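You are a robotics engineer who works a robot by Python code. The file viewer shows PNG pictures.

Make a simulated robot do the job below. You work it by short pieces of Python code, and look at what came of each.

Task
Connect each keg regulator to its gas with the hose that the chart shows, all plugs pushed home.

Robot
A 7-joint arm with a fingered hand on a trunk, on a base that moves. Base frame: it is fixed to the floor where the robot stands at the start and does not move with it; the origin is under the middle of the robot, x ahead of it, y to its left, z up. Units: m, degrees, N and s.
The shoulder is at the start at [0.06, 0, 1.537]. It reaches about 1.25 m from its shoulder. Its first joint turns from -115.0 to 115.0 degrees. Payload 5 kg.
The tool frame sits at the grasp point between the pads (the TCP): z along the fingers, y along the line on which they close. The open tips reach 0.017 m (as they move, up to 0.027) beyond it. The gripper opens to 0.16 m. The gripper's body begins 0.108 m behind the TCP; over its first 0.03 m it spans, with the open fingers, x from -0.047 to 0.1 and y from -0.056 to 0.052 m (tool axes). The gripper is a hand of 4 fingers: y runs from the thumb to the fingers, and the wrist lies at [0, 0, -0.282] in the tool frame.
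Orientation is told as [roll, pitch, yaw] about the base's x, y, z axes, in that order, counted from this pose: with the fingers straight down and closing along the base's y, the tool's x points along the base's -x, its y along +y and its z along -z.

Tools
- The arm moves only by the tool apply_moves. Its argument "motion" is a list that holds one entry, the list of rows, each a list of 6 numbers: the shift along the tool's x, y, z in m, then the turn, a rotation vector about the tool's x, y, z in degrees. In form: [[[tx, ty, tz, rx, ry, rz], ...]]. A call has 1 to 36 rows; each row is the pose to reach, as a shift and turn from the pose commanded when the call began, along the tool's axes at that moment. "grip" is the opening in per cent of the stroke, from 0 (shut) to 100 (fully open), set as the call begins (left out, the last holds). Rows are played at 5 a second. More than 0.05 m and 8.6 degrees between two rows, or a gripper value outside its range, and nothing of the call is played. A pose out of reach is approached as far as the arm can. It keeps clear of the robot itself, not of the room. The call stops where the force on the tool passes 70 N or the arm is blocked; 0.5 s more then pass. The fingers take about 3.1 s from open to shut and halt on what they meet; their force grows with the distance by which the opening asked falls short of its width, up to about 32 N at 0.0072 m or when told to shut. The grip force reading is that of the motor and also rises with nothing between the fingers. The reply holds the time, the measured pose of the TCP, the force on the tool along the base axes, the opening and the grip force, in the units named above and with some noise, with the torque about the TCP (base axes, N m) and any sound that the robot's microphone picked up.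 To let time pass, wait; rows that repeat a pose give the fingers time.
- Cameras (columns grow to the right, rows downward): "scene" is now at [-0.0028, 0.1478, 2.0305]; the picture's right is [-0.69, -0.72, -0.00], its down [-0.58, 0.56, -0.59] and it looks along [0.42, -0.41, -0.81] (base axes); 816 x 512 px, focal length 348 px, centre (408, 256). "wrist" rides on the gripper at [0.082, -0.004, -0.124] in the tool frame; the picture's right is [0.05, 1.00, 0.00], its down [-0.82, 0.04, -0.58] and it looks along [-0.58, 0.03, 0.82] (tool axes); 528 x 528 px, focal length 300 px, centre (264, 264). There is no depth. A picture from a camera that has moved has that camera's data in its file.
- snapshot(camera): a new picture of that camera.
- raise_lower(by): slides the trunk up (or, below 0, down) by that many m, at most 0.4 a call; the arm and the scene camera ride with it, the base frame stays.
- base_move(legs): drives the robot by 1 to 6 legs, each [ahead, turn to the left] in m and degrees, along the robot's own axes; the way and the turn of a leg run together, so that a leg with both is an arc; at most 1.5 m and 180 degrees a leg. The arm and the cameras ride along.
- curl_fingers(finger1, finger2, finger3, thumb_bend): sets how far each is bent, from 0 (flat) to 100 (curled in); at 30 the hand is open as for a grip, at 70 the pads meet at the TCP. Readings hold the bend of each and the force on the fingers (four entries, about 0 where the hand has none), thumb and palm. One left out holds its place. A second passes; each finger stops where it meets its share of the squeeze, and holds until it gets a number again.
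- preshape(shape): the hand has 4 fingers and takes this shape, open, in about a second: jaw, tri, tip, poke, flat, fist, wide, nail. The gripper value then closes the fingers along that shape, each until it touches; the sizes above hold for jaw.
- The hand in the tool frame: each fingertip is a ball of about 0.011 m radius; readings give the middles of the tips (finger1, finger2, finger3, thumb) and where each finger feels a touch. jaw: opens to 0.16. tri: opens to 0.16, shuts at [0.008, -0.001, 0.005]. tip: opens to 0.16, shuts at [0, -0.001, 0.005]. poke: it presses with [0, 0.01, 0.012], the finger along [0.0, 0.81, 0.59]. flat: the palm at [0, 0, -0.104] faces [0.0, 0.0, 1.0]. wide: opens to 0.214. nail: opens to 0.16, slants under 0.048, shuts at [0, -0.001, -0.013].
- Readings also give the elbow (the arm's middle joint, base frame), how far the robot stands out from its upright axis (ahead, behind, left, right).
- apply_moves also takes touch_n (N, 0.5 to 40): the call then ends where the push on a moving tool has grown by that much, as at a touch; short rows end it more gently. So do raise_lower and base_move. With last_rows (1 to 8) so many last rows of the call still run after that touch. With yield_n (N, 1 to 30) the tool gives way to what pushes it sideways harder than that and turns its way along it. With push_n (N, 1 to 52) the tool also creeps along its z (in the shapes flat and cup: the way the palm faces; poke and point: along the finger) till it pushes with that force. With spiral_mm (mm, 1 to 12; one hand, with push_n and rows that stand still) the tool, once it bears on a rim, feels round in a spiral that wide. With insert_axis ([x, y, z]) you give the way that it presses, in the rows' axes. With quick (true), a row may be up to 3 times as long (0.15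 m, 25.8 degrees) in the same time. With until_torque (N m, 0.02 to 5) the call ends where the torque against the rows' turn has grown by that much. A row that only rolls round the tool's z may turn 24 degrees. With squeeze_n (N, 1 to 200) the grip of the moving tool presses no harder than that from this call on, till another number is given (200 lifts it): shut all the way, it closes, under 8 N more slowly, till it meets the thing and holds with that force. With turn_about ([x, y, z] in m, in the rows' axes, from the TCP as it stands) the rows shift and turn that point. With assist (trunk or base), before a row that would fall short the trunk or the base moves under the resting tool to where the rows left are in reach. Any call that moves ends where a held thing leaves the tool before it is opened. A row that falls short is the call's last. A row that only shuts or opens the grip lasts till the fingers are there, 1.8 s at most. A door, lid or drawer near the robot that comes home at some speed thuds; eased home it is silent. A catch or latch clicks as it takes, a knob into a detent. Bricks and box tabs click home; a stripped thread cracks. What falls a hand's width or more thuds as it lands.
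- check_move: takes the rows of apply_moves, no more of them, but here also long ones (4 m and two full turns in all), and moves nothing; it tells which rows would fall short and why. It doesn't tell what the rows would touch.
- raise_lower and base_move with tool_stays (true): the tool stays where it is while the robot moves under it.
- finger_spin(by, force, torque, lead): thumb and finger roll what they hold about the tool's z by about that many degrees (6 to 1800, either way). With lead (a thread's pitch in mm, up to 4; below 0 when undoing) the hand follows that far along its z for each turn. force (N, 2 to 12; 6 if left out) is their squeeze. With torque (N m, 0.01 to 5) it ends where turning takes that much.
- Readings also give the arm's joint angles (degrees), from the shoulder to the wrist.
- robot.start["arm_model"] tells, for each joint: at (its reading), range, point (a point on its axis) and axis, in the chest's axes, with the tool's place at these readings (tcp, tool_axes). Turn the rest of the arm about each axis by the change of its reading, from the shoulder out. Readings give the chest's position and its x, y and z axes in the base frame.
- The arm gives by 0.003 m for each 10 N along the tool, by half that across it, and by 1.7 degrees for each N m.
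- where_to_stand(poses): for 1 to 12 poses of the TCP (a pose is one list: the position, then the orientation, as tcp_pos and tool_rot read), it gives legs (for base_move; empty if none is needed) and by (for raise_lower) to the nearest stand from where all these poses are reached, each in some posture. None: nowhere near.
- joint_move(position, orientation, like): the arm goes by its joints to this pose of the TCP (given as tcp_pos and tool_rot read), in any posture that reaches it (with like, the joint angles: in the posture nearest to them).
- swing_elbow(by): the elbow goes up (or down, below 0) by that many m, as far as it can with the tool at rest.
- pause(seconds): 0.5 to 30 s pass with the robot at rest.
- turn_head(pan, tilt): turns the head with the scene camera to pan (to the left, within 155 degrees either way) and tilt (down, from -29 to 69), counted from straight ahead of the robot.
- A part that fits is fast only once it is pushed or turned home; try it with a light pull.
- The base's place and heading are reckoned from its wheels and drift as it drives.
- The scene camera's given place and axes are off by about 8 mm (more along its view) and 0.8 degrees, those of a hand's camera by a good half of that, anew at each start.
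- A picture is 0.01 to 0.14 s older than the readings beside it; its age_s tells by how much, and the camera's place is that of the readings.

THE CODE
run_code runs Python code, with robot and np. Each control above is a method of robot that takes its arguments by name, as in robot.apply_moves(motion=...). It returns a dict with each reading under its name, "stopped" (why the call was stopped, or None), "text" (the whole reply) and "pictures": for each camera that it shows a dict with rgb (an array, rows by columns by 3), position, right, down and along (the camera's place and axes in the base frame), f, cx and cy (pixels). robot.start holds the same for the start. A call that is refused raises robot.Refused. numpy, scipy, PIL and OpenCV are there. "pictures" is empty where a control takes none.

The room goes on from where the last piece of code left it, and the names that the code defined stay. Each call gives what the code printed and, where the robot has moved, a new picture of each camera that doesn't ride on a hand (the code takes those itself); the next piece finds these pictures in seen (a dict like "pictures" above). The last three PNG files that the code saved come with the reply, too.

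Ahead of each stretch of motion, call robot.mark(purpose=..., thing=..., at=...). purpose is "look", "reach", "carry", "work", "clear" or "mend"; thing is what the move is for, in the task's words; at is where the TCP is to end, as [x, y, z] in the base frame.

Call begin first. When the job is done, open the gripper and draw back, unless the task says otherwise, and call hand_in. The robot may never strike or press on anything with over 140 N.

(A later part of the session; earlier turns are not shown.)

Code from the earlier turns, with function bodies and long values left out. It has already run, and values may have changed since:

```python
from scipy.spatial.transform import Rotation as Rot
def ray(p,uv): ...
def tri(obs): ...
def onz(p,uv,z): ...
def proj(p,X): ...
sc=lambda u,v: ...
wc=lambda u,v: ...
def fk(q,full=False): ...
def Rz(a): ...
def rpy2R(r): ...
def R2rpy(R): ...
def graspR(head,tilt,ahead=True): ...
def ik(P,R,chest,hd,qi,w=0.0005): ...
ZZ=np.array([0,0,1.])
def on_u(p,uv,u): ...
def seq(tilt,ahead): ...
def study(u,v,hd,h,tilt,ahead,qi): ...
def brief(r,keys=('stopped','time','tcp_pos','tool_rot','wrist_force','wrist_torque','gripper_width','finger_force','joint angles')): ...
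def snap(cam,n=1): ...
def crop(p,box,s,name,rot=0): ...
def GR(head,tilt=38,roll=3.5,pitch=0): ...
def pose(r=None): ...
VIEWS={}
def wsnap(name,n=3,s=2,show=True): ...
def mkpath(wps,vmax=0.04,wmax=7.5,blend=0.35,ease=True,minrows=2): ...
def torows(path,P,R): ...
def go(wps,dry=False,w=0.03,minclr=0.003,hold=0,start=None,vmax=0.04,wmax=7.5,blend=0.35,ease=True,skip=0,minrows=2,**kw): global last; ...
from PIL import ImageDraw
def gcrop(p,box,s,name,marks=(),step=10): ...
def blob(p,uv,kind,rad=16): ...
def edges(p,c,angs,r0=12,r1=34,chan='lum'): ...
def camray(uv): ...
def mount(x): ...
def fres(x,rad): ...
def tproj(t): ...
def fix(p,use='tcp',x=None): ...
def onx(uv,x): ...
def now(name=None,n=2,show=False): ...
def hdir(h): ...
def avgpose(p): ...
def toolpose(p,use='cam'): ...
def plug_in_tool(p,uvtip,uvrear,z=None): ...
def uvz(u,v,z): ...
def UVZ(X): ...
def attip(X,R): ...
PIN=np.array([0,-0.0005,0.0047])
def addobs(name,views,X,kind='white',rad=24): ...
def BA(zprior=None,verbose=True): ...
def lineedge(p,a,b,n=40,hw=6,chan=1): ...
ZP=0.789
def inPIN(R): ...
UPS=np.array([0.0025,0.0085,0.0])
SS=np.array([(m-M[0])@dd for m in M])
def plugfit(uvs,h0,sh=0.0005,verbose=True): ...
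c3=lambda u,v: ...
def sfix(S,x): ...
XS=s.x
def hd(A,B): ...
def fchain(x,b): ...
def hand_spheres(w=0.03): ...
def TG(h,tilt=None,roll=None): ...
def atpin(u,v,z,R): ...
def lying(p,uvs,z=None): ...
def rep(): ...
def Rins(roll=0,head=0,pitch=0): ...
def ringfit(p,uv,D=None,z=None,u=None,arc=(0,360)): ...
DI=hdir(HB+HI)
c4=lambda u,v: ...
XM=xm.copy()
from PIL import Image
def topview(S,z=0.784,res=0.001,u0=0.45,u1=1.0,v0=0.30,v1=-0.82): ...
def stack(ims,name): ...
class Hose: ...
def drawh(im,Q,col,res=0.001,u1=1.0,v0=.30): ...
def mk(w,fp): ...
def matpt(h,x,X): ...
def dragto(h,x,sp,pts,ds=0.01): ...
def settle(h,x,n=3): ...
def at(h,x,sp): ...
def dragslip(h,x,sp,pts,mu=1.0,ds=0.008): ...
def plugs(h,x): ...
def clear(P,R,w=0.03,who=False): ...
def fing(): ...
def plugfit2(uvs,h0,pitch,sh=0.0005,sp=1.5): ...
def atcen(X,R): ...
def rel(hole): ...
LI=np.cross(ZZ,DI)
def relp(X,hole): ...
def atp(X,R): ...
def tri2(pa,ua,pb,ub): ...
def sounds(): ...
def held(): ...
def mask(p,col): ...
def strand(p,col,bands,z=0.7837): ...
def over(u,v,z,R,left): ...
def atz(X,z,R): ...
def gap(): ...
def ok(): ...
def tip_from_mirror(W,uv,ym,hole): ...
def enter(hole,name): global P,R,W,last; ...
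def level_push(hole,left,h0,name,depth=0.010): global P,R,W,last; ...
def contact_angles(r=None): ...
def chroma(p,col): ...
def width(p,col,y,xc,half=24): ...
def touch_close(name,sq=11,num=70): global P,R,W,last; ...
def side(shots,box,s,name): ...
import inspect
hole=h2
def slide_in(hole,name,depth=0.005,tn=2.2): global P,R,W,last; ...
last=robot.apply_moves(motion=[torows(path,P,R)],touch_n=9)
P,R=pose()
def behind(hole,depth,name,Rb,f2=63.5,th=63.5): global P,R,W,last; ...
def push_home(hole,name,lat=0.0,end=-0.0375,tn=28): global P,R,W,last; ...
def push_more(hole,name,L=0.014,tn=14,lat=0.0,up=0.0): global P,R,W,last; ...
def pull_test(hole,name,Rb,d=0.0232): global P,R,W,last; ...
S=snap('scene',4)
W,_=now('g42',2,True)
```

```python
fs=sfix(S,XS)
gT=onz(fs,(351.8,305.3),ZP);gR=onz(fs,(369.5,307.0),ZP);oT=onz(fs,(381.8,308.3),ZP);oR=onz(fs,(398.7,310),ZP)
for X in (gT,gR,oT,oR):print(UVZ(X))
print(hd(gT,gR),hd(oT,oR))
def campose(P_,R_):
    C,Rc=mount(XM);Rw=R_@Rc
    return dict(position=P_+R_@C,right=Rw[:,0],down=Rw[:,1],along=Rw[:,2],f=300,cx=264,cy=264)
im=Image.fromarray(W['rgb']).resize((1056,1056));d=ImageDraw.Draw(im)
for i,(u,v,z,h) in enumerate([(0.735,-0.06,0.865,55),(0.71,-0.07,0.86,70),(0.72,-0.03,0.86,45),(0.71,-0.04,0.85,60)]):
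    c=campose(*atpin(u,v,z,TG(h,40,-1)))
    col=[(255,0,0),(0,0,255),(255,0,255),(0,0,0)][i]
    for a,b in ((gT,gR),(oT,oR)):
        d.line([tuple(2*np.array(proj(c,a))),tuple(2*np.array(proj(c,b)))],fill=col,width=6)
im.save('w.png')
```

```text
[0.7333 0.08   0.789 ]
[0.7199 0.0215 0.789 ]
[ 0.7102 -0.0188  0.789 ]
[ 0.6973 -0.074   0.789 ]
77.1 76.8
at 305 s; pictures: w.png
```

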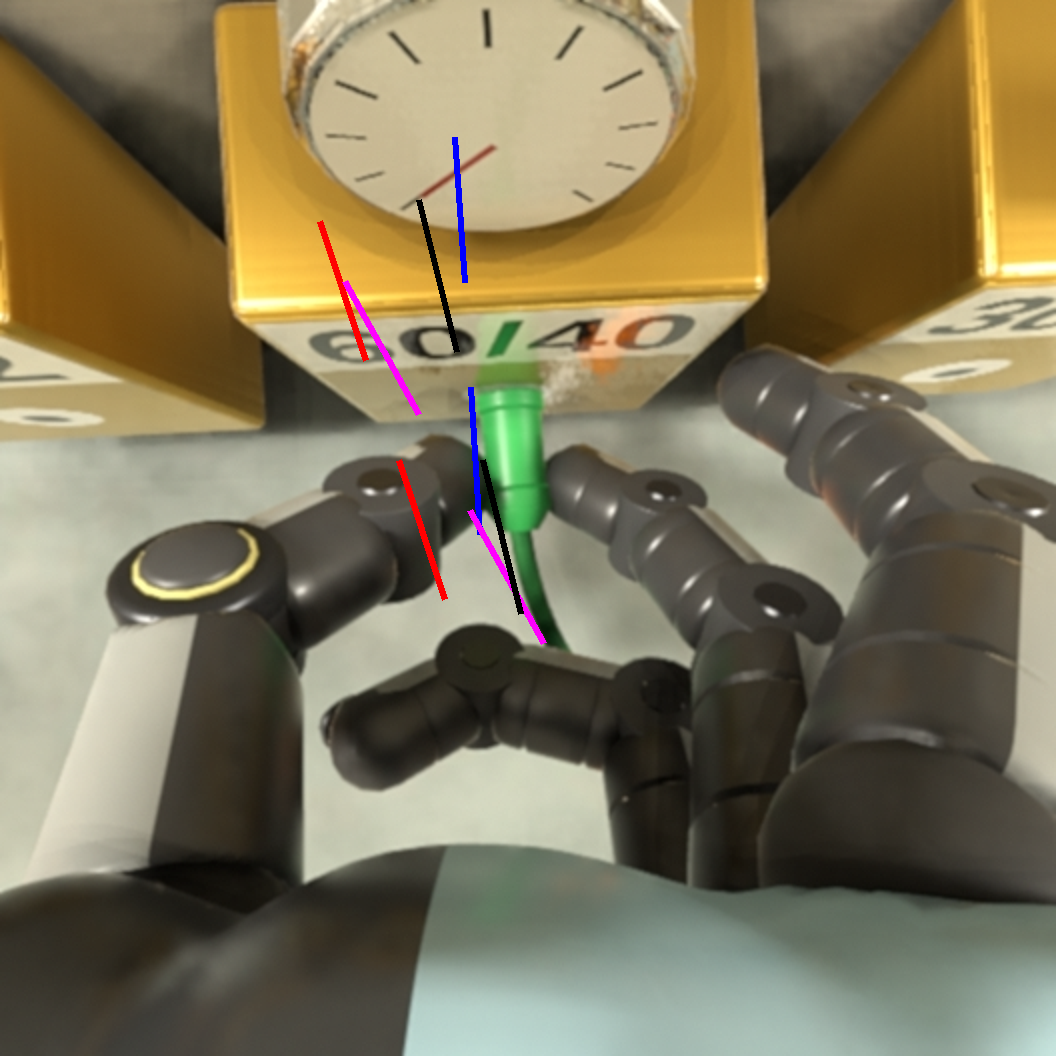

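```python
robot.mark(purpose='clear',thing='green plug in 60/40',at=[float(x) for x in atp(hole-0.06*DI+0.025*ZZ,TG(0,37,-1))[0]])
last=robot.curl_fingers(finger2=63,thumb_bend=63);fing()
P,R=pose()
Rg=TG(77,40,-1)
robot.mark(purpose='reach',thing='other green hose plug',at=[float(x) for x in atp(gT-0.039*(gT-gR)/np.linalg.norm(gT-gR)+0.007*ZZ,Rg)[0]])
wps=[atp(hole-0.06*DI+0.027*ZZ,TG(0,37,-1)),atpin(0.76,0.0,0.875,TG(38,40,-1)),atpin(0.711,-0.033,0.85,TG(71,40,-1))]
go(wps,start=(P,R),vmax=0.03,w=0.028,minclr=0.002);fing()
W,st=now('h1',2,True)
```

```text
bend [45.0, 63.0, 100.0, 62.0] F [0.0, 0.1, 0.0, 0.0, 0.1, 0.1] gap 0.0307 wrist [0.2, -0.6, 0.7] 
13 rows, clearance {'table': 0.0552, 'board/blocks': 0.0097}
{'stopped': None, 'time': 309.2, 'tcp_pos': [0.6901, -0.1818, 0.8536], 'tool_rot': [-0.7, 40.0, -121.3], 'wrist_force': [0.1, -0.3, -0.4], 'wrist_torque': [0.04, -0.04, -0.01], 'gripper_width': 0.0764, 'finger_force': 0.0, 'joint angles': [14.8, 61.5, 19.2, 123.2, -62.6, -25.3, 74.3]}
bend [45.0, 63.0, 100.0, 63.0] F [0.1, 0.0, 0.0, 0.1, 0.0, 0.0] gap 0.0307 wrist [0.1, -0.3, -0.4]
at 309 s; pictures: scene, w.png
```

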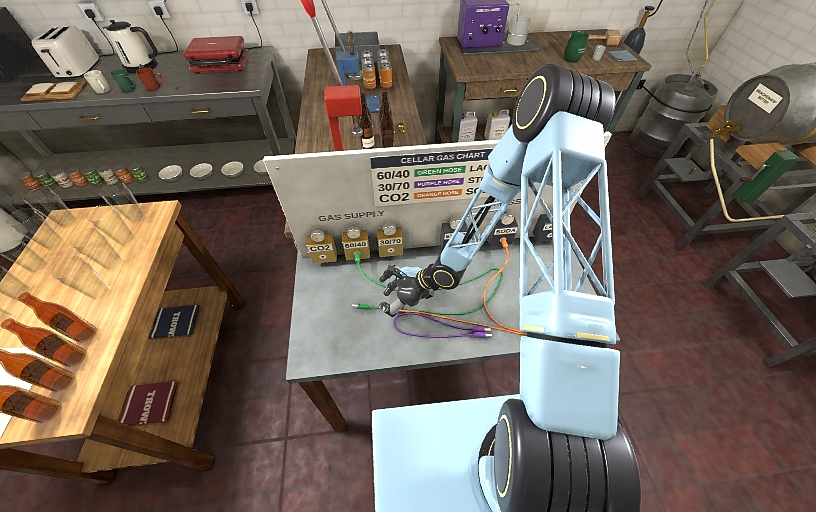

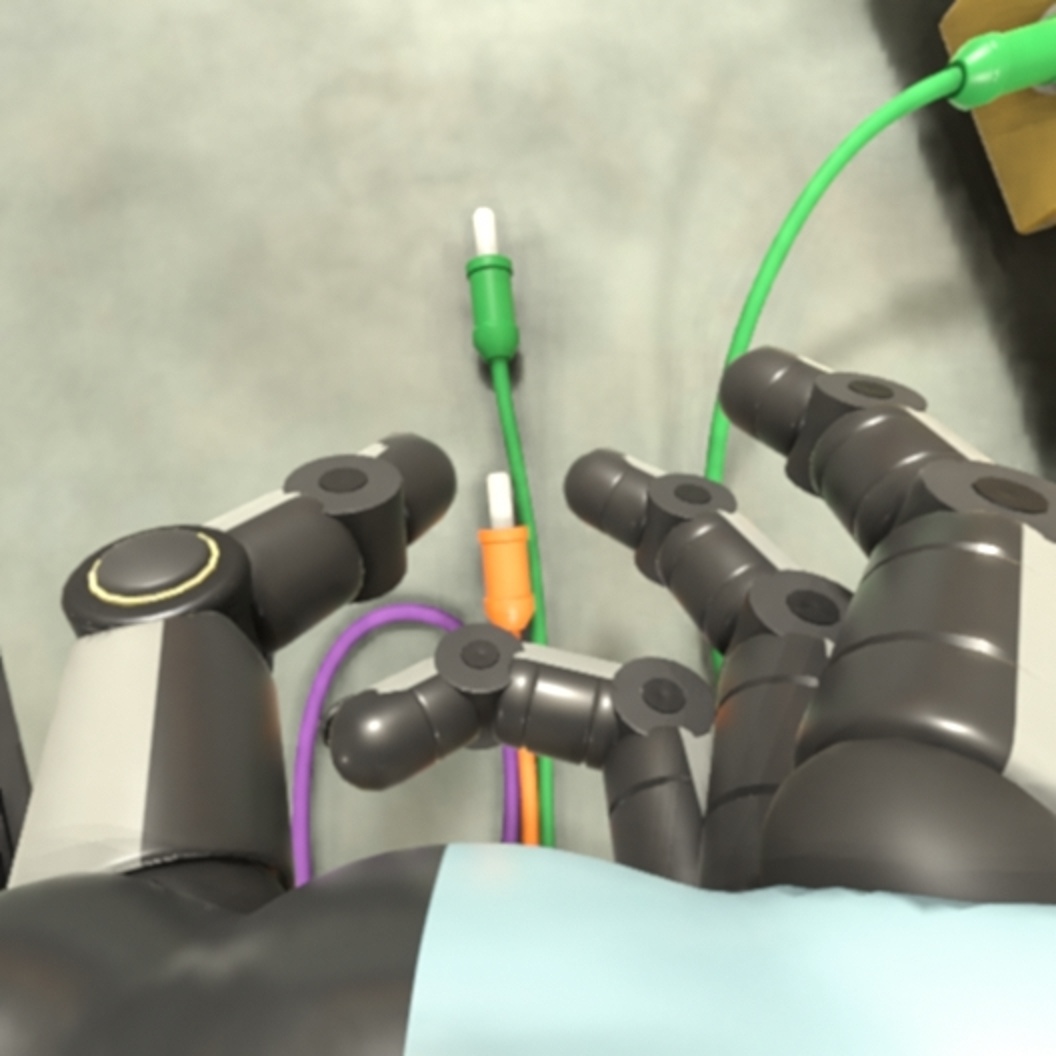

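```python
gcrop(W,(215,95,285,195),9,'a.png');gcrop(W,(220,225,290,325),9,'b.png')
S=snap('scene',3);topview(S).save('t.png')
```

```text
at 309 s; pictures: a.png, b.png, t.png
```

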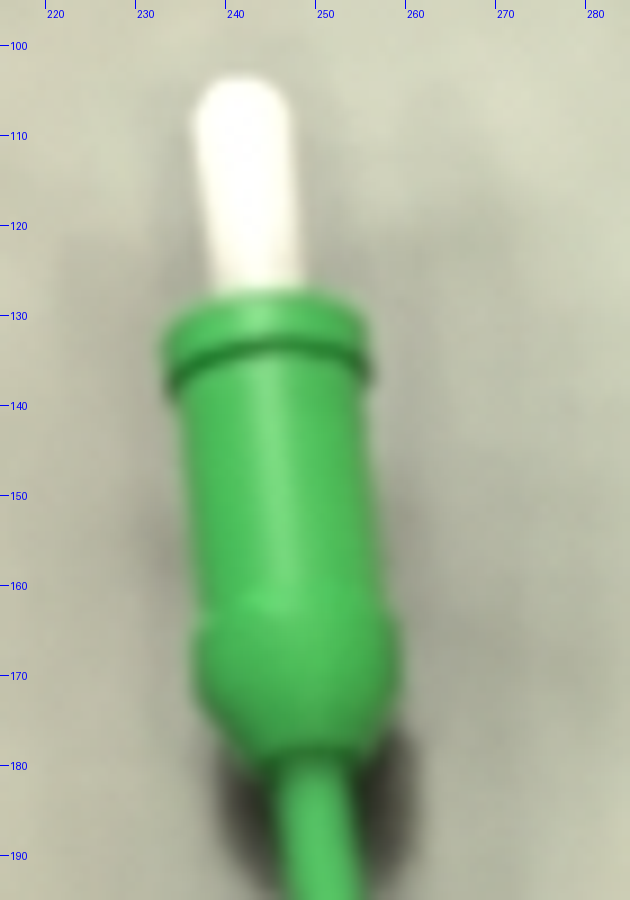

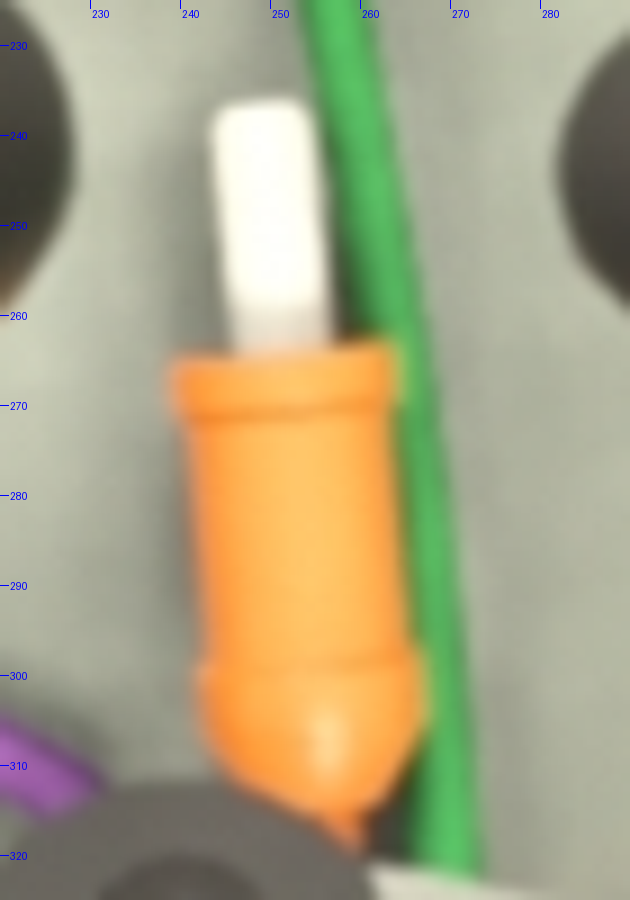

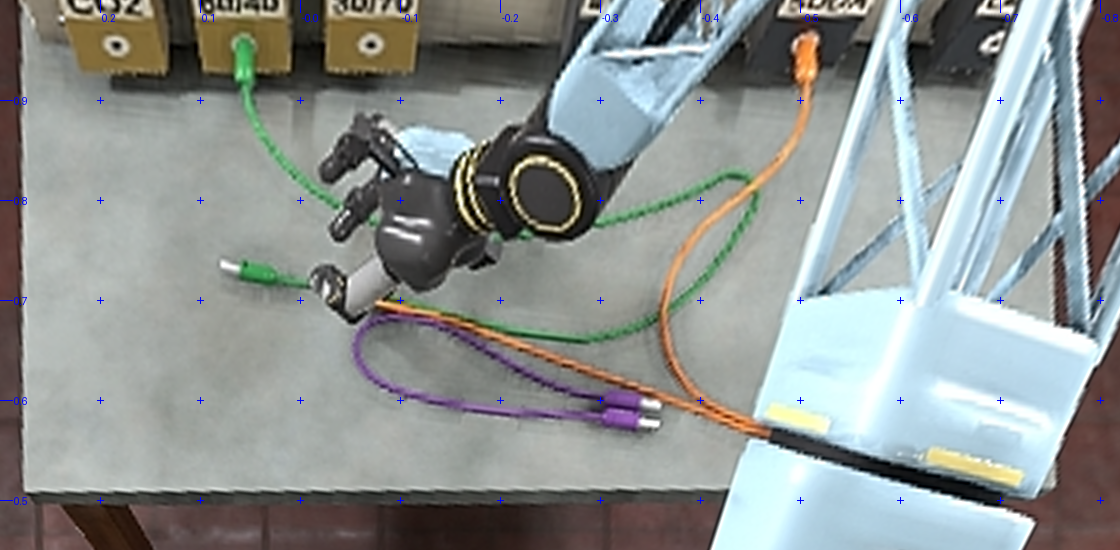

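```python
Tg,dg,hg=lying(W,[(241.5,103.6),(245,133),(250,180)])
To,do,ho=lying(W,[(249,236.3),(251.8,270.8),(256.5,316)])
P,R=pose()
Rg=TG(hg,40,-1);G=Tg-0.039*dg
go([atz(G-0.012*dg,0.822,Rg),atz(G,0.803,Rg)],start=(P,R),vmax=0.025,w=0.028,squeeze_n=11);fing()
P,R=pose();print(UVZ(P+R@PIN),UVZ(G))
W,st=now('h2',1);gcrop(W,(200,140,320,300),5,'a.png')
```

```text
tip [0.7346 0.0766 0.789 ] heading 80.2 len 0.0575
tip [ 0.7126 -0.0199  0.789 ] heading 79.3 len 0.0567
6 rows, clearance {'table': 0.0086, 'board/blocks': 0.1042}
{'stopped': None, 'time': 310.8, 'tcp_pos': [0.7177, -0.1104, 0.8082], 'tool_rot': [-2.0, 39.9, -112.6], 'wrist_force': [-0.2, 0.4, -0.2], 'wrist_torque': [0.0, 0.01, 0.01], 'gripper_width': 0.0764, 'finger_force': 0.0, 'joint angles': [12.4, 69.5, 25.2, 113.0, -77.9, -16.6, 84.1]}
bend [45.0, 63.0, 100.0, 63.0] F [0.0, 0.0, 0.1, 0.0, 0.1, 0.1] gap 0.0307 wrist [-0.2, 0.4, -0.2] 
[0.7251 0.0405 0.8046] [0.728  0.0381 0.789 ]
at 311 s; pictures: scene, a.png
```

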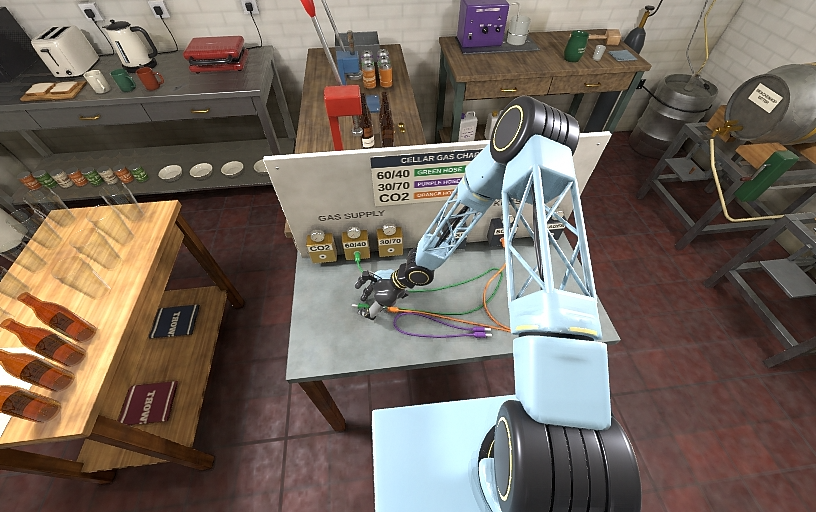

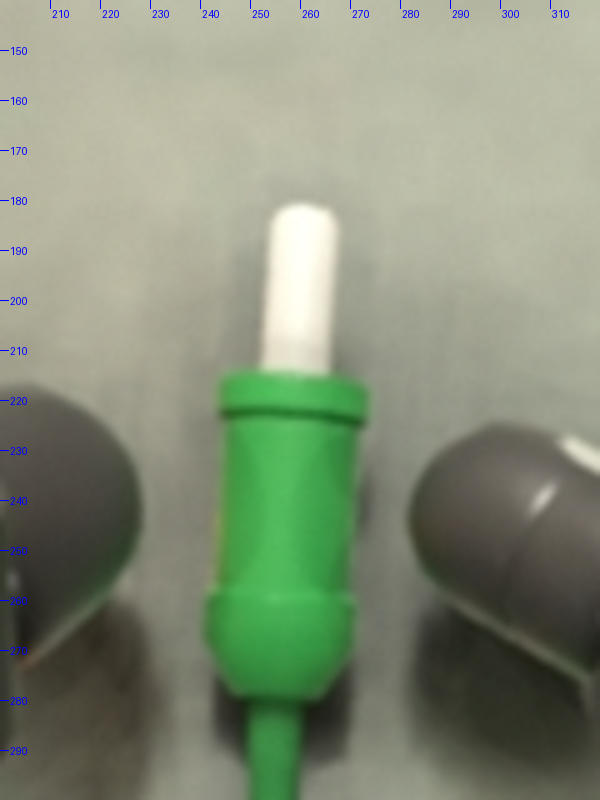

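```python
W,st=now('h3',1)
Pq,Rq=toolpose(W,'cam') if 'cam' in inspect.getsource(toolpose) else toolpose(W)
print(UVZ(Pq+Rq@PIN))
gcrop(W,(200,140,320,300),5,'a.png')
```

```text
[0.726  0.0401 0.8047]
at 311 s; pictures: a.png
```

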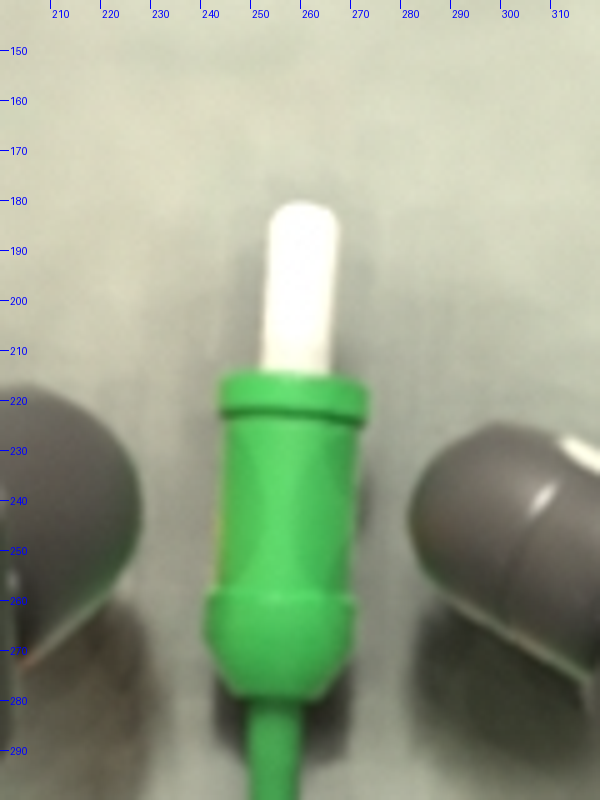

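```python
def touch_close(name,sq=11,num=70,off=np.zeros(3),Rn=None):
    global last,P,R,W
    P,R=pose();Rn=R if Rn is None else Rn;X0=P+R@PIN;z0=X0[2];n=int(np.ceil((z0-.7985)/0.004))
    zs=list(np.linspace(z0,.7985,n+1)[1:])+list(np.arange(.7973,.7924,-0.0012)) if z0>.799 else list(np.arange(z0-0.0012,.7924,-0.0012))
    last=robot.apply_moves(motion=[torows([atz(X0+off,z,Rn) for z in zs],P,R)],touch_n=1.6,squeeze_n=sq);fing()
    P,R=pose();print('touch',UVZ(P+R@PIN),last['stopped'] is not None)
    last=robot.curl_fingers(finger2=num,thumb_bend=num);fing()
    if not held():
        P,R=pose();last=robot.apply_moves(motion=[torows([(P+0.0007*ZZ,R)],P,R)]);last=robot.curl_fingers(finger2=num,thumb_bend=num);fing()
    P,R=pose();print('closed',UVZ(P+R@PIN))
    W,_=now(name,1);gcrop(W,(200,140,320,300),5,'a.png')
lg=np.cross(ZZ,dg)
touch_close('h4',off=-0.0025*dg-0.001*lg,Rn=TG(78.5,40,-1))
```

```text
bend [45.0, 63.0, 100.0, 64.0] F [0.0, 0.1, 0.0, 0.1, 1.9, 0.1] gap 0.0294 wrist [-0.4, -0.2, 1.9] 
touch [0.7276 0.0371 0.7951] True
bend [45.0, 68.0, 100.0, 66.0] F [0.1, 0.8, 0.0, 0.1, 5.0, 0.0] gap 0.0157 wrist [-1.1, 0.1, 4.3] 
bend [45.0, 65.0, 100.0, 69.0] F [0.0, 8.3, 0.0, 0.0, 6.3, 0.1] gap 0.0127 wrist [0.1, -0.5, 1.8] 
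closed [0.7265 0.0358 0.7962]
at 316 s; pictures: scene, a.png
```

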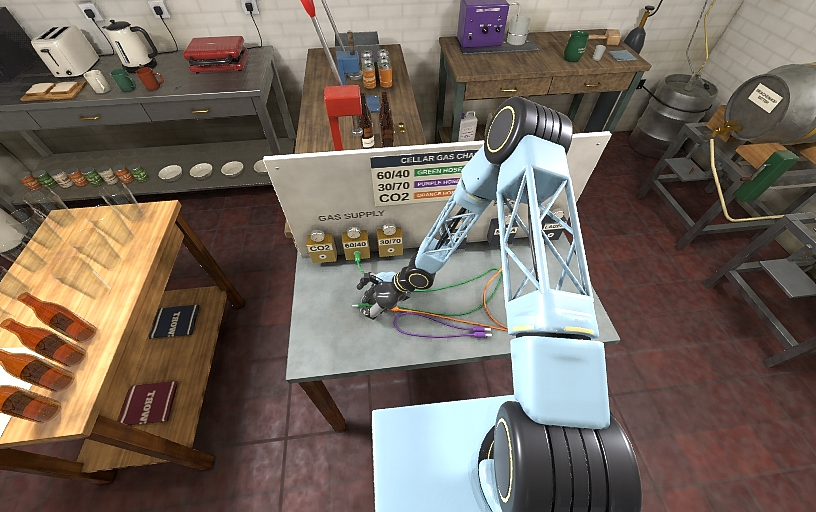

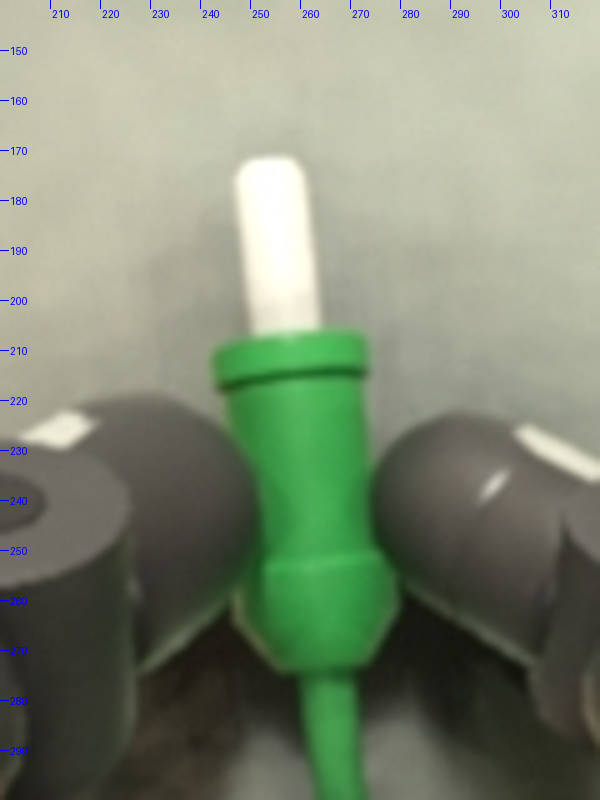

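```python
T2,d2,h2_=lying(W,[(254,171.3),(258.5,215),(265.5,274.5)])
P,R=pose();X0=P+R@PIN
cen=T2+((X0-T2)@d2)*d2;CEN=R.T@(np.array([cen[0],cen[1],X0[2]])-P);print('CEN',CEN,'behind tip',-(X0-T2)@d2)
def atc(X,z,R_):return (np.array([X[0],X[1],z])-R_@CEN,R_)
sup=To-0.036*do;lo=np.cross(ZZ,do)
Rs=TG(88,40,-1)
robot.mark(purpose='carry',thing='green hose plug, seating it in the fingers on the way',at=[float(x) for x in atc(sup,0.805,Rs)[0]])
wps=[atc(cen,0.812,R),atc((cen+sup)/2-0.004*lo,0.826,TG(84,40,-1)),atc(sup,0.821,Rs)]
go(wps,start=(P,R),vmax=0.014,w=0.016,dry=True)
```

```text
tip [0.7324 0.0759 0.789 ] heading 88.1 len 0.0564
CEN [0.0006 0.0039 0.0051] behind tip 0.04033960122598906
10 rows, clearance {'table': 0.0084, 'board/blocks': 0.1059}
every row is in reach
fingertips at the last pose, as now bent (base frame): [[0.741, -0.187, 0.837], [0.696, -0.198, 0.816], [0.638, -0.248, 0.845], [0.663, -0.193, 0.821]]
at 316 s; pictures: scene
```

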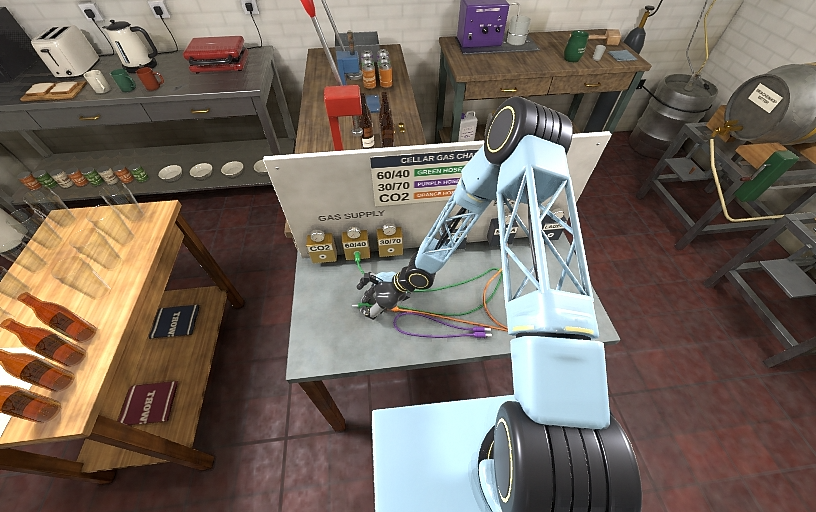

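```python
go(wps,start=(P,R),vmax=0.014,w=0.016);fing()
P,R=pose();print(UVZ(P+R@CEN),UVZ(sup))
W,st=now('h5',1,True);f_=fix(W,'avg');gcrop(W,(200,140,320,320),5,'a.png',marks=[tuple(proj(f_,To)),tuple(proj(f_,sup)),tuple(proj(f_,To-0.0565*do))])
```

```text
10 rows, clearance {'table': 0.0084, 'board/blocks': 0.1059}
{'stopped': None, 'time': 318.5, 'tcp_pos': [0.6756, -0.1998, 0.8255], 'tool_rot': [-1.6, 40.4, -105.1], 'wrist_force': [0.2, 1.0, 0.1], 'wrist_torque': [-0.04, -0.04, -0.01], 'gripper_width': 0.0641, 'finger_force': 5.3, 'joint angles': [17.0, 65.2, 18.3, 115.7, -103.9, -24.1, 98.3]}
bend [45.0, 64.0, 100.0, 69.0] F [0.1, 5.8, 0.0, 0.1, 5.4, 0.1] gap 0.012 wrist [0.2, 1.0, 0.1] 
[ 0.7061 -0.055   0.8219] [ 0.7059 -0.0552  0.789 ]
at 318 s; pictures: scene, w.png, a.png
```

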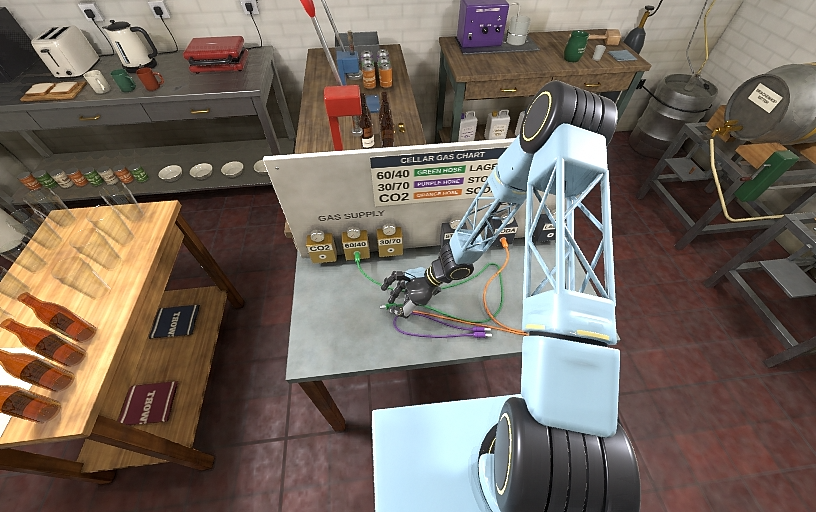

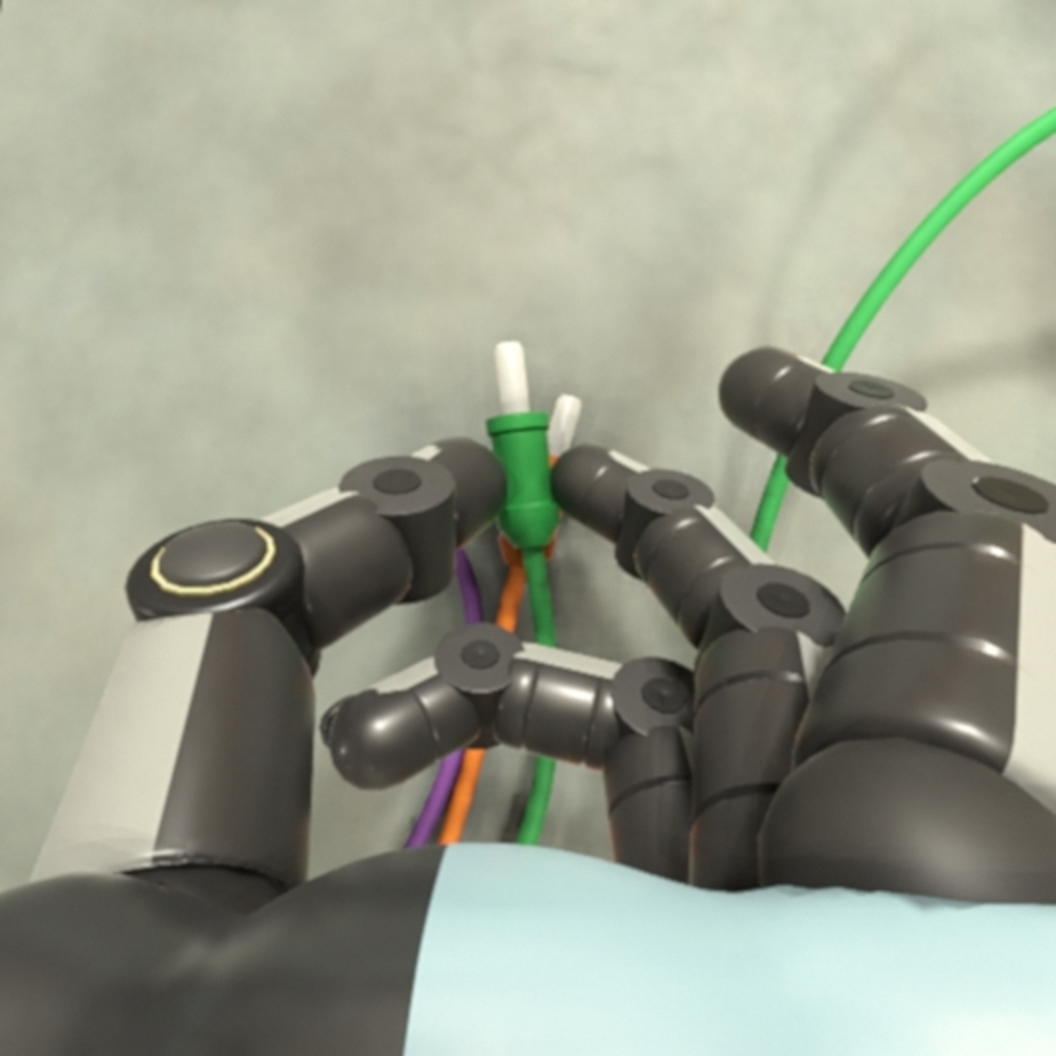

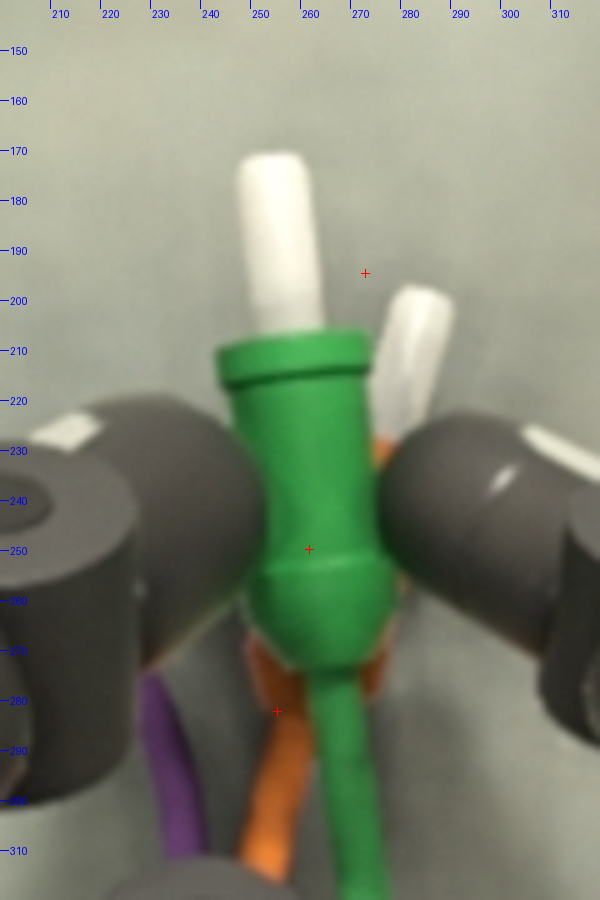

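```python
a=onz(f_,(285,197.2),ZP+0.0025);b=onz(f_,(260.5,283),ZP);do=(a-b);do[2]=0;do/=np.linalg.norm(do);To=(a+b+0.0565*do)/2;To[2]=ZP
print(UVZ(To),hd(a,b));sup=To-0.036*do;print(UVZ(sup))
def press_up(sup,name,z1=0.8035,tn=8,Rn=None):
    global last,P,R,W
    P,R=pose();Rn=R if Rn is None else Rn;z0=(P+R@CEN)[2]
    zs=[z0-0.003,(z0+0.812)/2-0.0015]+list(np.arange(0.812,z1-1e-5,-0.0017))
    last=robot.apply_moves(motion=[torows([atc(sup,z,Rn) for z in zs],P,R)],touch_n=tn);print(last['stopped']);fing()
    P,R=pose();print(UVZ(P+R@CEN))
    W,_=now(name,1);gcrop(W,(200,140,320,320),5,'a.png')
press_up(sup,'h6')
```

```text
[ 0.7201 -0.0217  0.789 ] 74.6
[ 0.7106 -0.0564  0.789 ]
stopped in row 5: the force on the tool changed by as much as was asked; the commanded pose now lies on the row's line, as far along as the tool got
bend [45.0, 65.0, 100.0, 70.0] F [0.1, 4.3, 0.0, 0.0, 4.0, 0.1] gap 0.0144 wrist [0.1, 0.6, 1.5] 
[ 0.7099 -0.0562  0.8151]
at 320 s; pictures: scene, a.png
```

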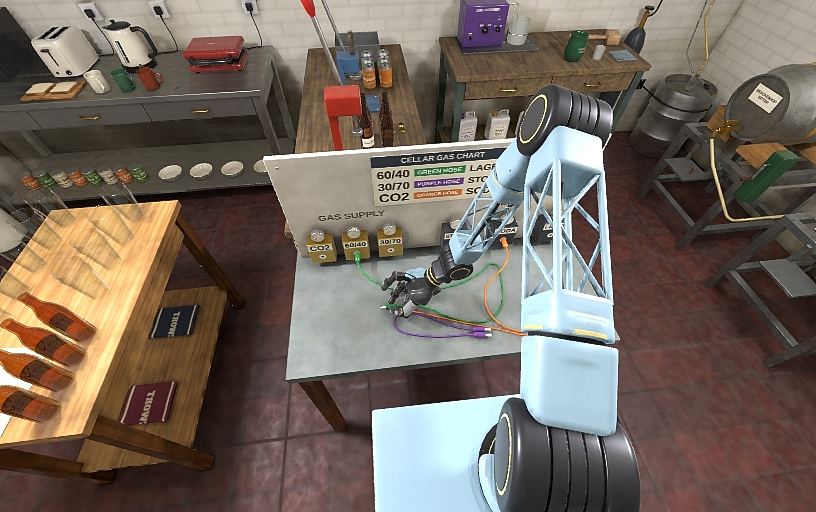

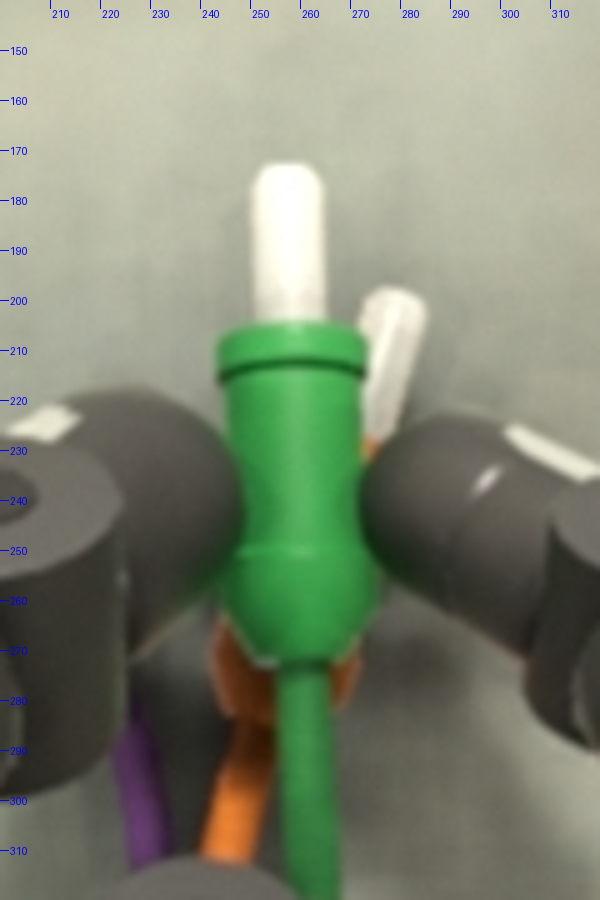

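```python
f_=fix(W,'avg')
a=onz(f_,(279.3,197.5),ZP+0.0025);b=onz(f_,(254.5,284),ZP);do=(a-b);do[2]=0;do/=np.linalg.norm(do);To=(a+b+0.0565*do)/2;To[2]=ZP
print(UVZ(To),hd(a,b));sup=To-0.035*do;print(UVZ(sup))
P,R=pose();c=onz(f_,(259,240),0.806);print(UVZ(c),UVZ(P+R@CEN))
c0=P+R@CEN;CEN=R.T@(np.array([c[0],c[1],c0[2]])-P);print(CEN)
zs=[0.8165,0.815,0.8125,0.810,0.808,0.806,0.804,0.802]
last=robot.apply_moves(motion=[torows([atc(sup,z,R) for z in zs],P,R)],touch_n=22);print(last['stopped']);fing()
P,R=pose();print(UVZ(P+R@CEN))
W,_=now('h7',1);gcrop(W,(200,140,320,320),5,'a.png')
```

```text
[ 0.7204 -0.0235  0.789 ] 74.6
[ 0.7112 -0.0573  0.789 ]
[ 0.7082 -0.0533  0.806 ] [ 0.7099 -0.0562  0.8151]
[0.0027 0.0021 0.007 ]
None
bend [45.0, 67.0, 100.0, 69.0] F [0.0, 2.9, 0.1, 0.0, 3.1, 0.1] gap 0.0072 wrist [0.7, 0.6, 3.3] 
[ 0.7132 -0.0559  0.8021]
at 322 s; pictures: scene, a.png
```

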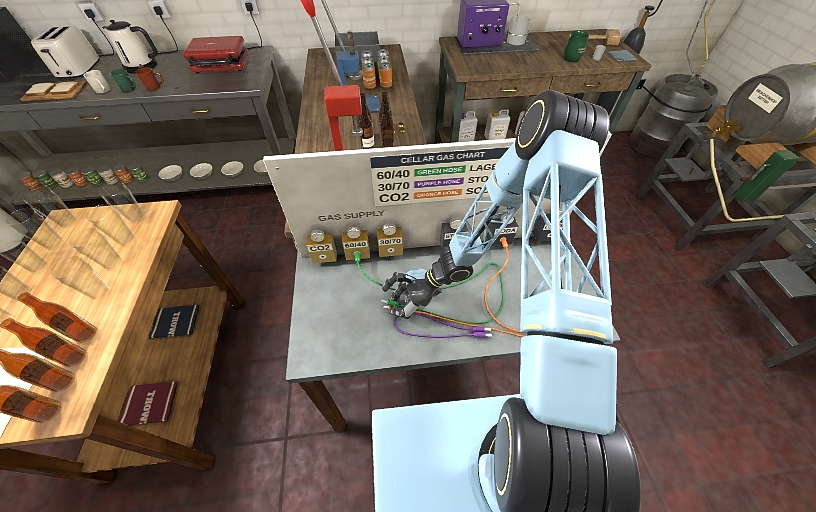

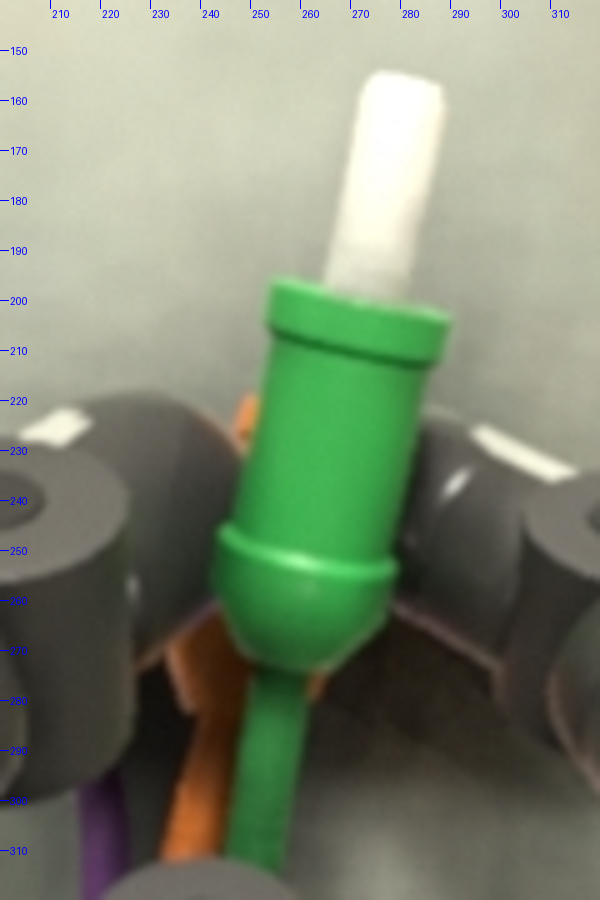

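```python
robot.mark(purpose='mend',thing='green hose plug, back between the pads',at=[float(x) for x in P+0.005*ZZ])
last=robot.curl_fingers(finger2=66.2,thumb_bend=66.2);fing()
P,R=pose();print(UVZ(P+R@PIN))
W,_=now('h8',1);gcrop(W,(200,140,320,320),5,'a.png')
```

```text
bend [45.0, 65.0, 100.0, 66.0] F [0.0, 0.3, 0.0, 0.0, 0.1, 0.0] gap 0.0179 wrist [-0.2, 0.0, 0.3] 
[ 0.7102 -0.0594  0.801 ]
at 323 s; pictures: scene, a.png
```

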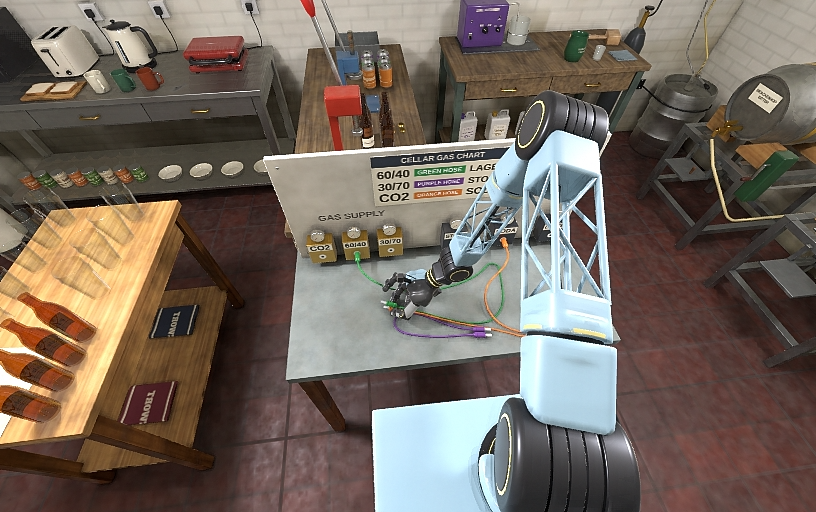

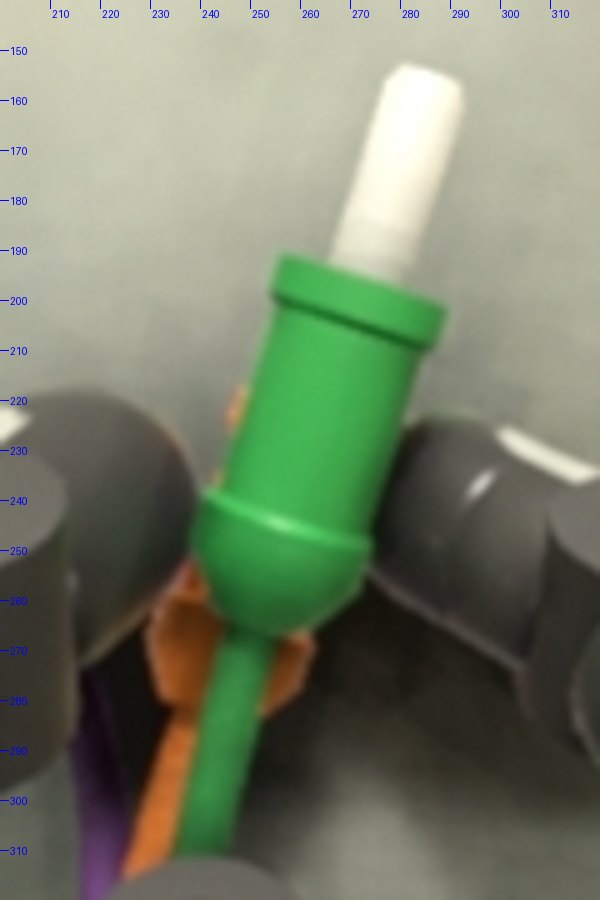

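```python
P,R=pose();F2=np.array(last['fingertips'][1]);X=P+R@F2
print(UVZ(X),last['tool_rot'],last['fingertips'])
Rn=TG(75,40,-1)
path=[]
for k in (1,2,3):
    Rk=Rot.from_matrix(R)*Rot.from_rotvec((Rot.from_matrix(R).inv()*Rot.from_matrix(Rn)).as_rotvec()*k/3);Rk=Rk.as_matrix()
    path.append((X+0.005*k/3*ZZ-Rk@F2,Rk))
last=robot.apply_moves(motion=[torows(path,P,R)]);fing()
P,R=pose();print(UVZ(P+R@PIN))
W,_=now('h9',1);gcrop(W,(200,140,320,320),5,'a.png')
```

```text
[ 0.7298 -0.0584  0.7978] [-1.0, 40.0, -104.6] [[0.0298, 0.0601, 0.0063], [-0.0005, 0.0191, 0.0081], [-0.0295, -0.0247, -0.0531], [0.0005, -0.0208, 0.0041]]
bend [45.0, 66.0, 100.0, 67.0] F [0.0, 0.2, 0.0, 0.1, 0.1, 0.0] gap 0.0167 wrist [0.3, -0.5, -1.0] 
[ 0.711  -0.0557  0.8039]
at 324 s; pictures: scene, a.png
```

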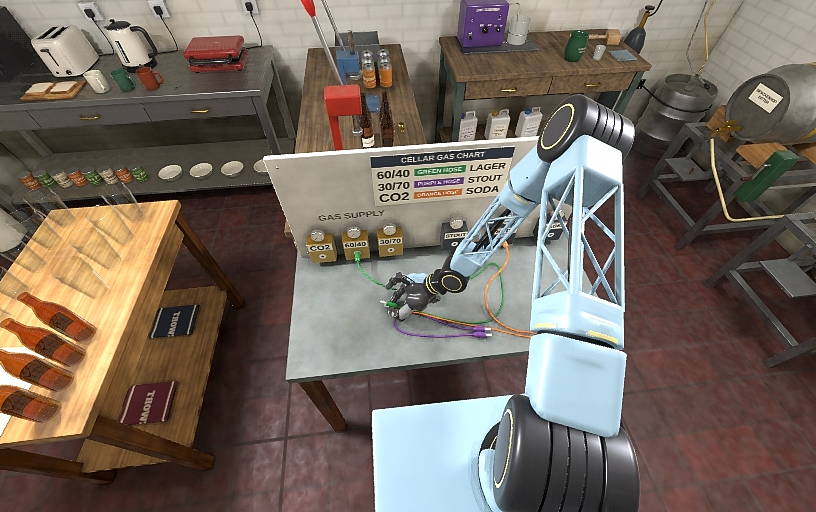

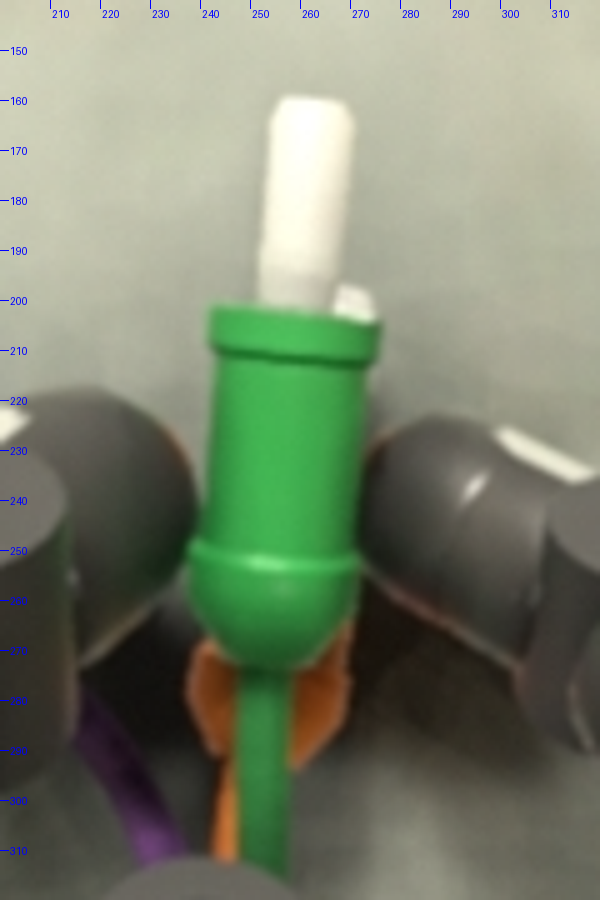

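```python
P,R=pose()
last=robot.apply_moves(motion=[torows([(P+0.0025*ZZ,R),(P+0.005*ZZ,R)],P,R)]);fing()
P,R=pose();print(UVZ(P+R@PIN))
W,_=now('h10',1);gcrop(W,(200,140,320,320),5,'a.png');gcrop(VIEWS['g37'],(200,140,320,320),5,'b.png')
```

```text
bend [45.0, 66.0, 100.0, 67.0] F [0.1, 0.2, 0.0, 0.0, 0.1, 0.0] gap 0.0167 wrist [0.1, -0.5, -0.7] 
[ 0.7106 -0.0551  0.81  ]
at 325 s; pictures: scene, a.png, b.png
```

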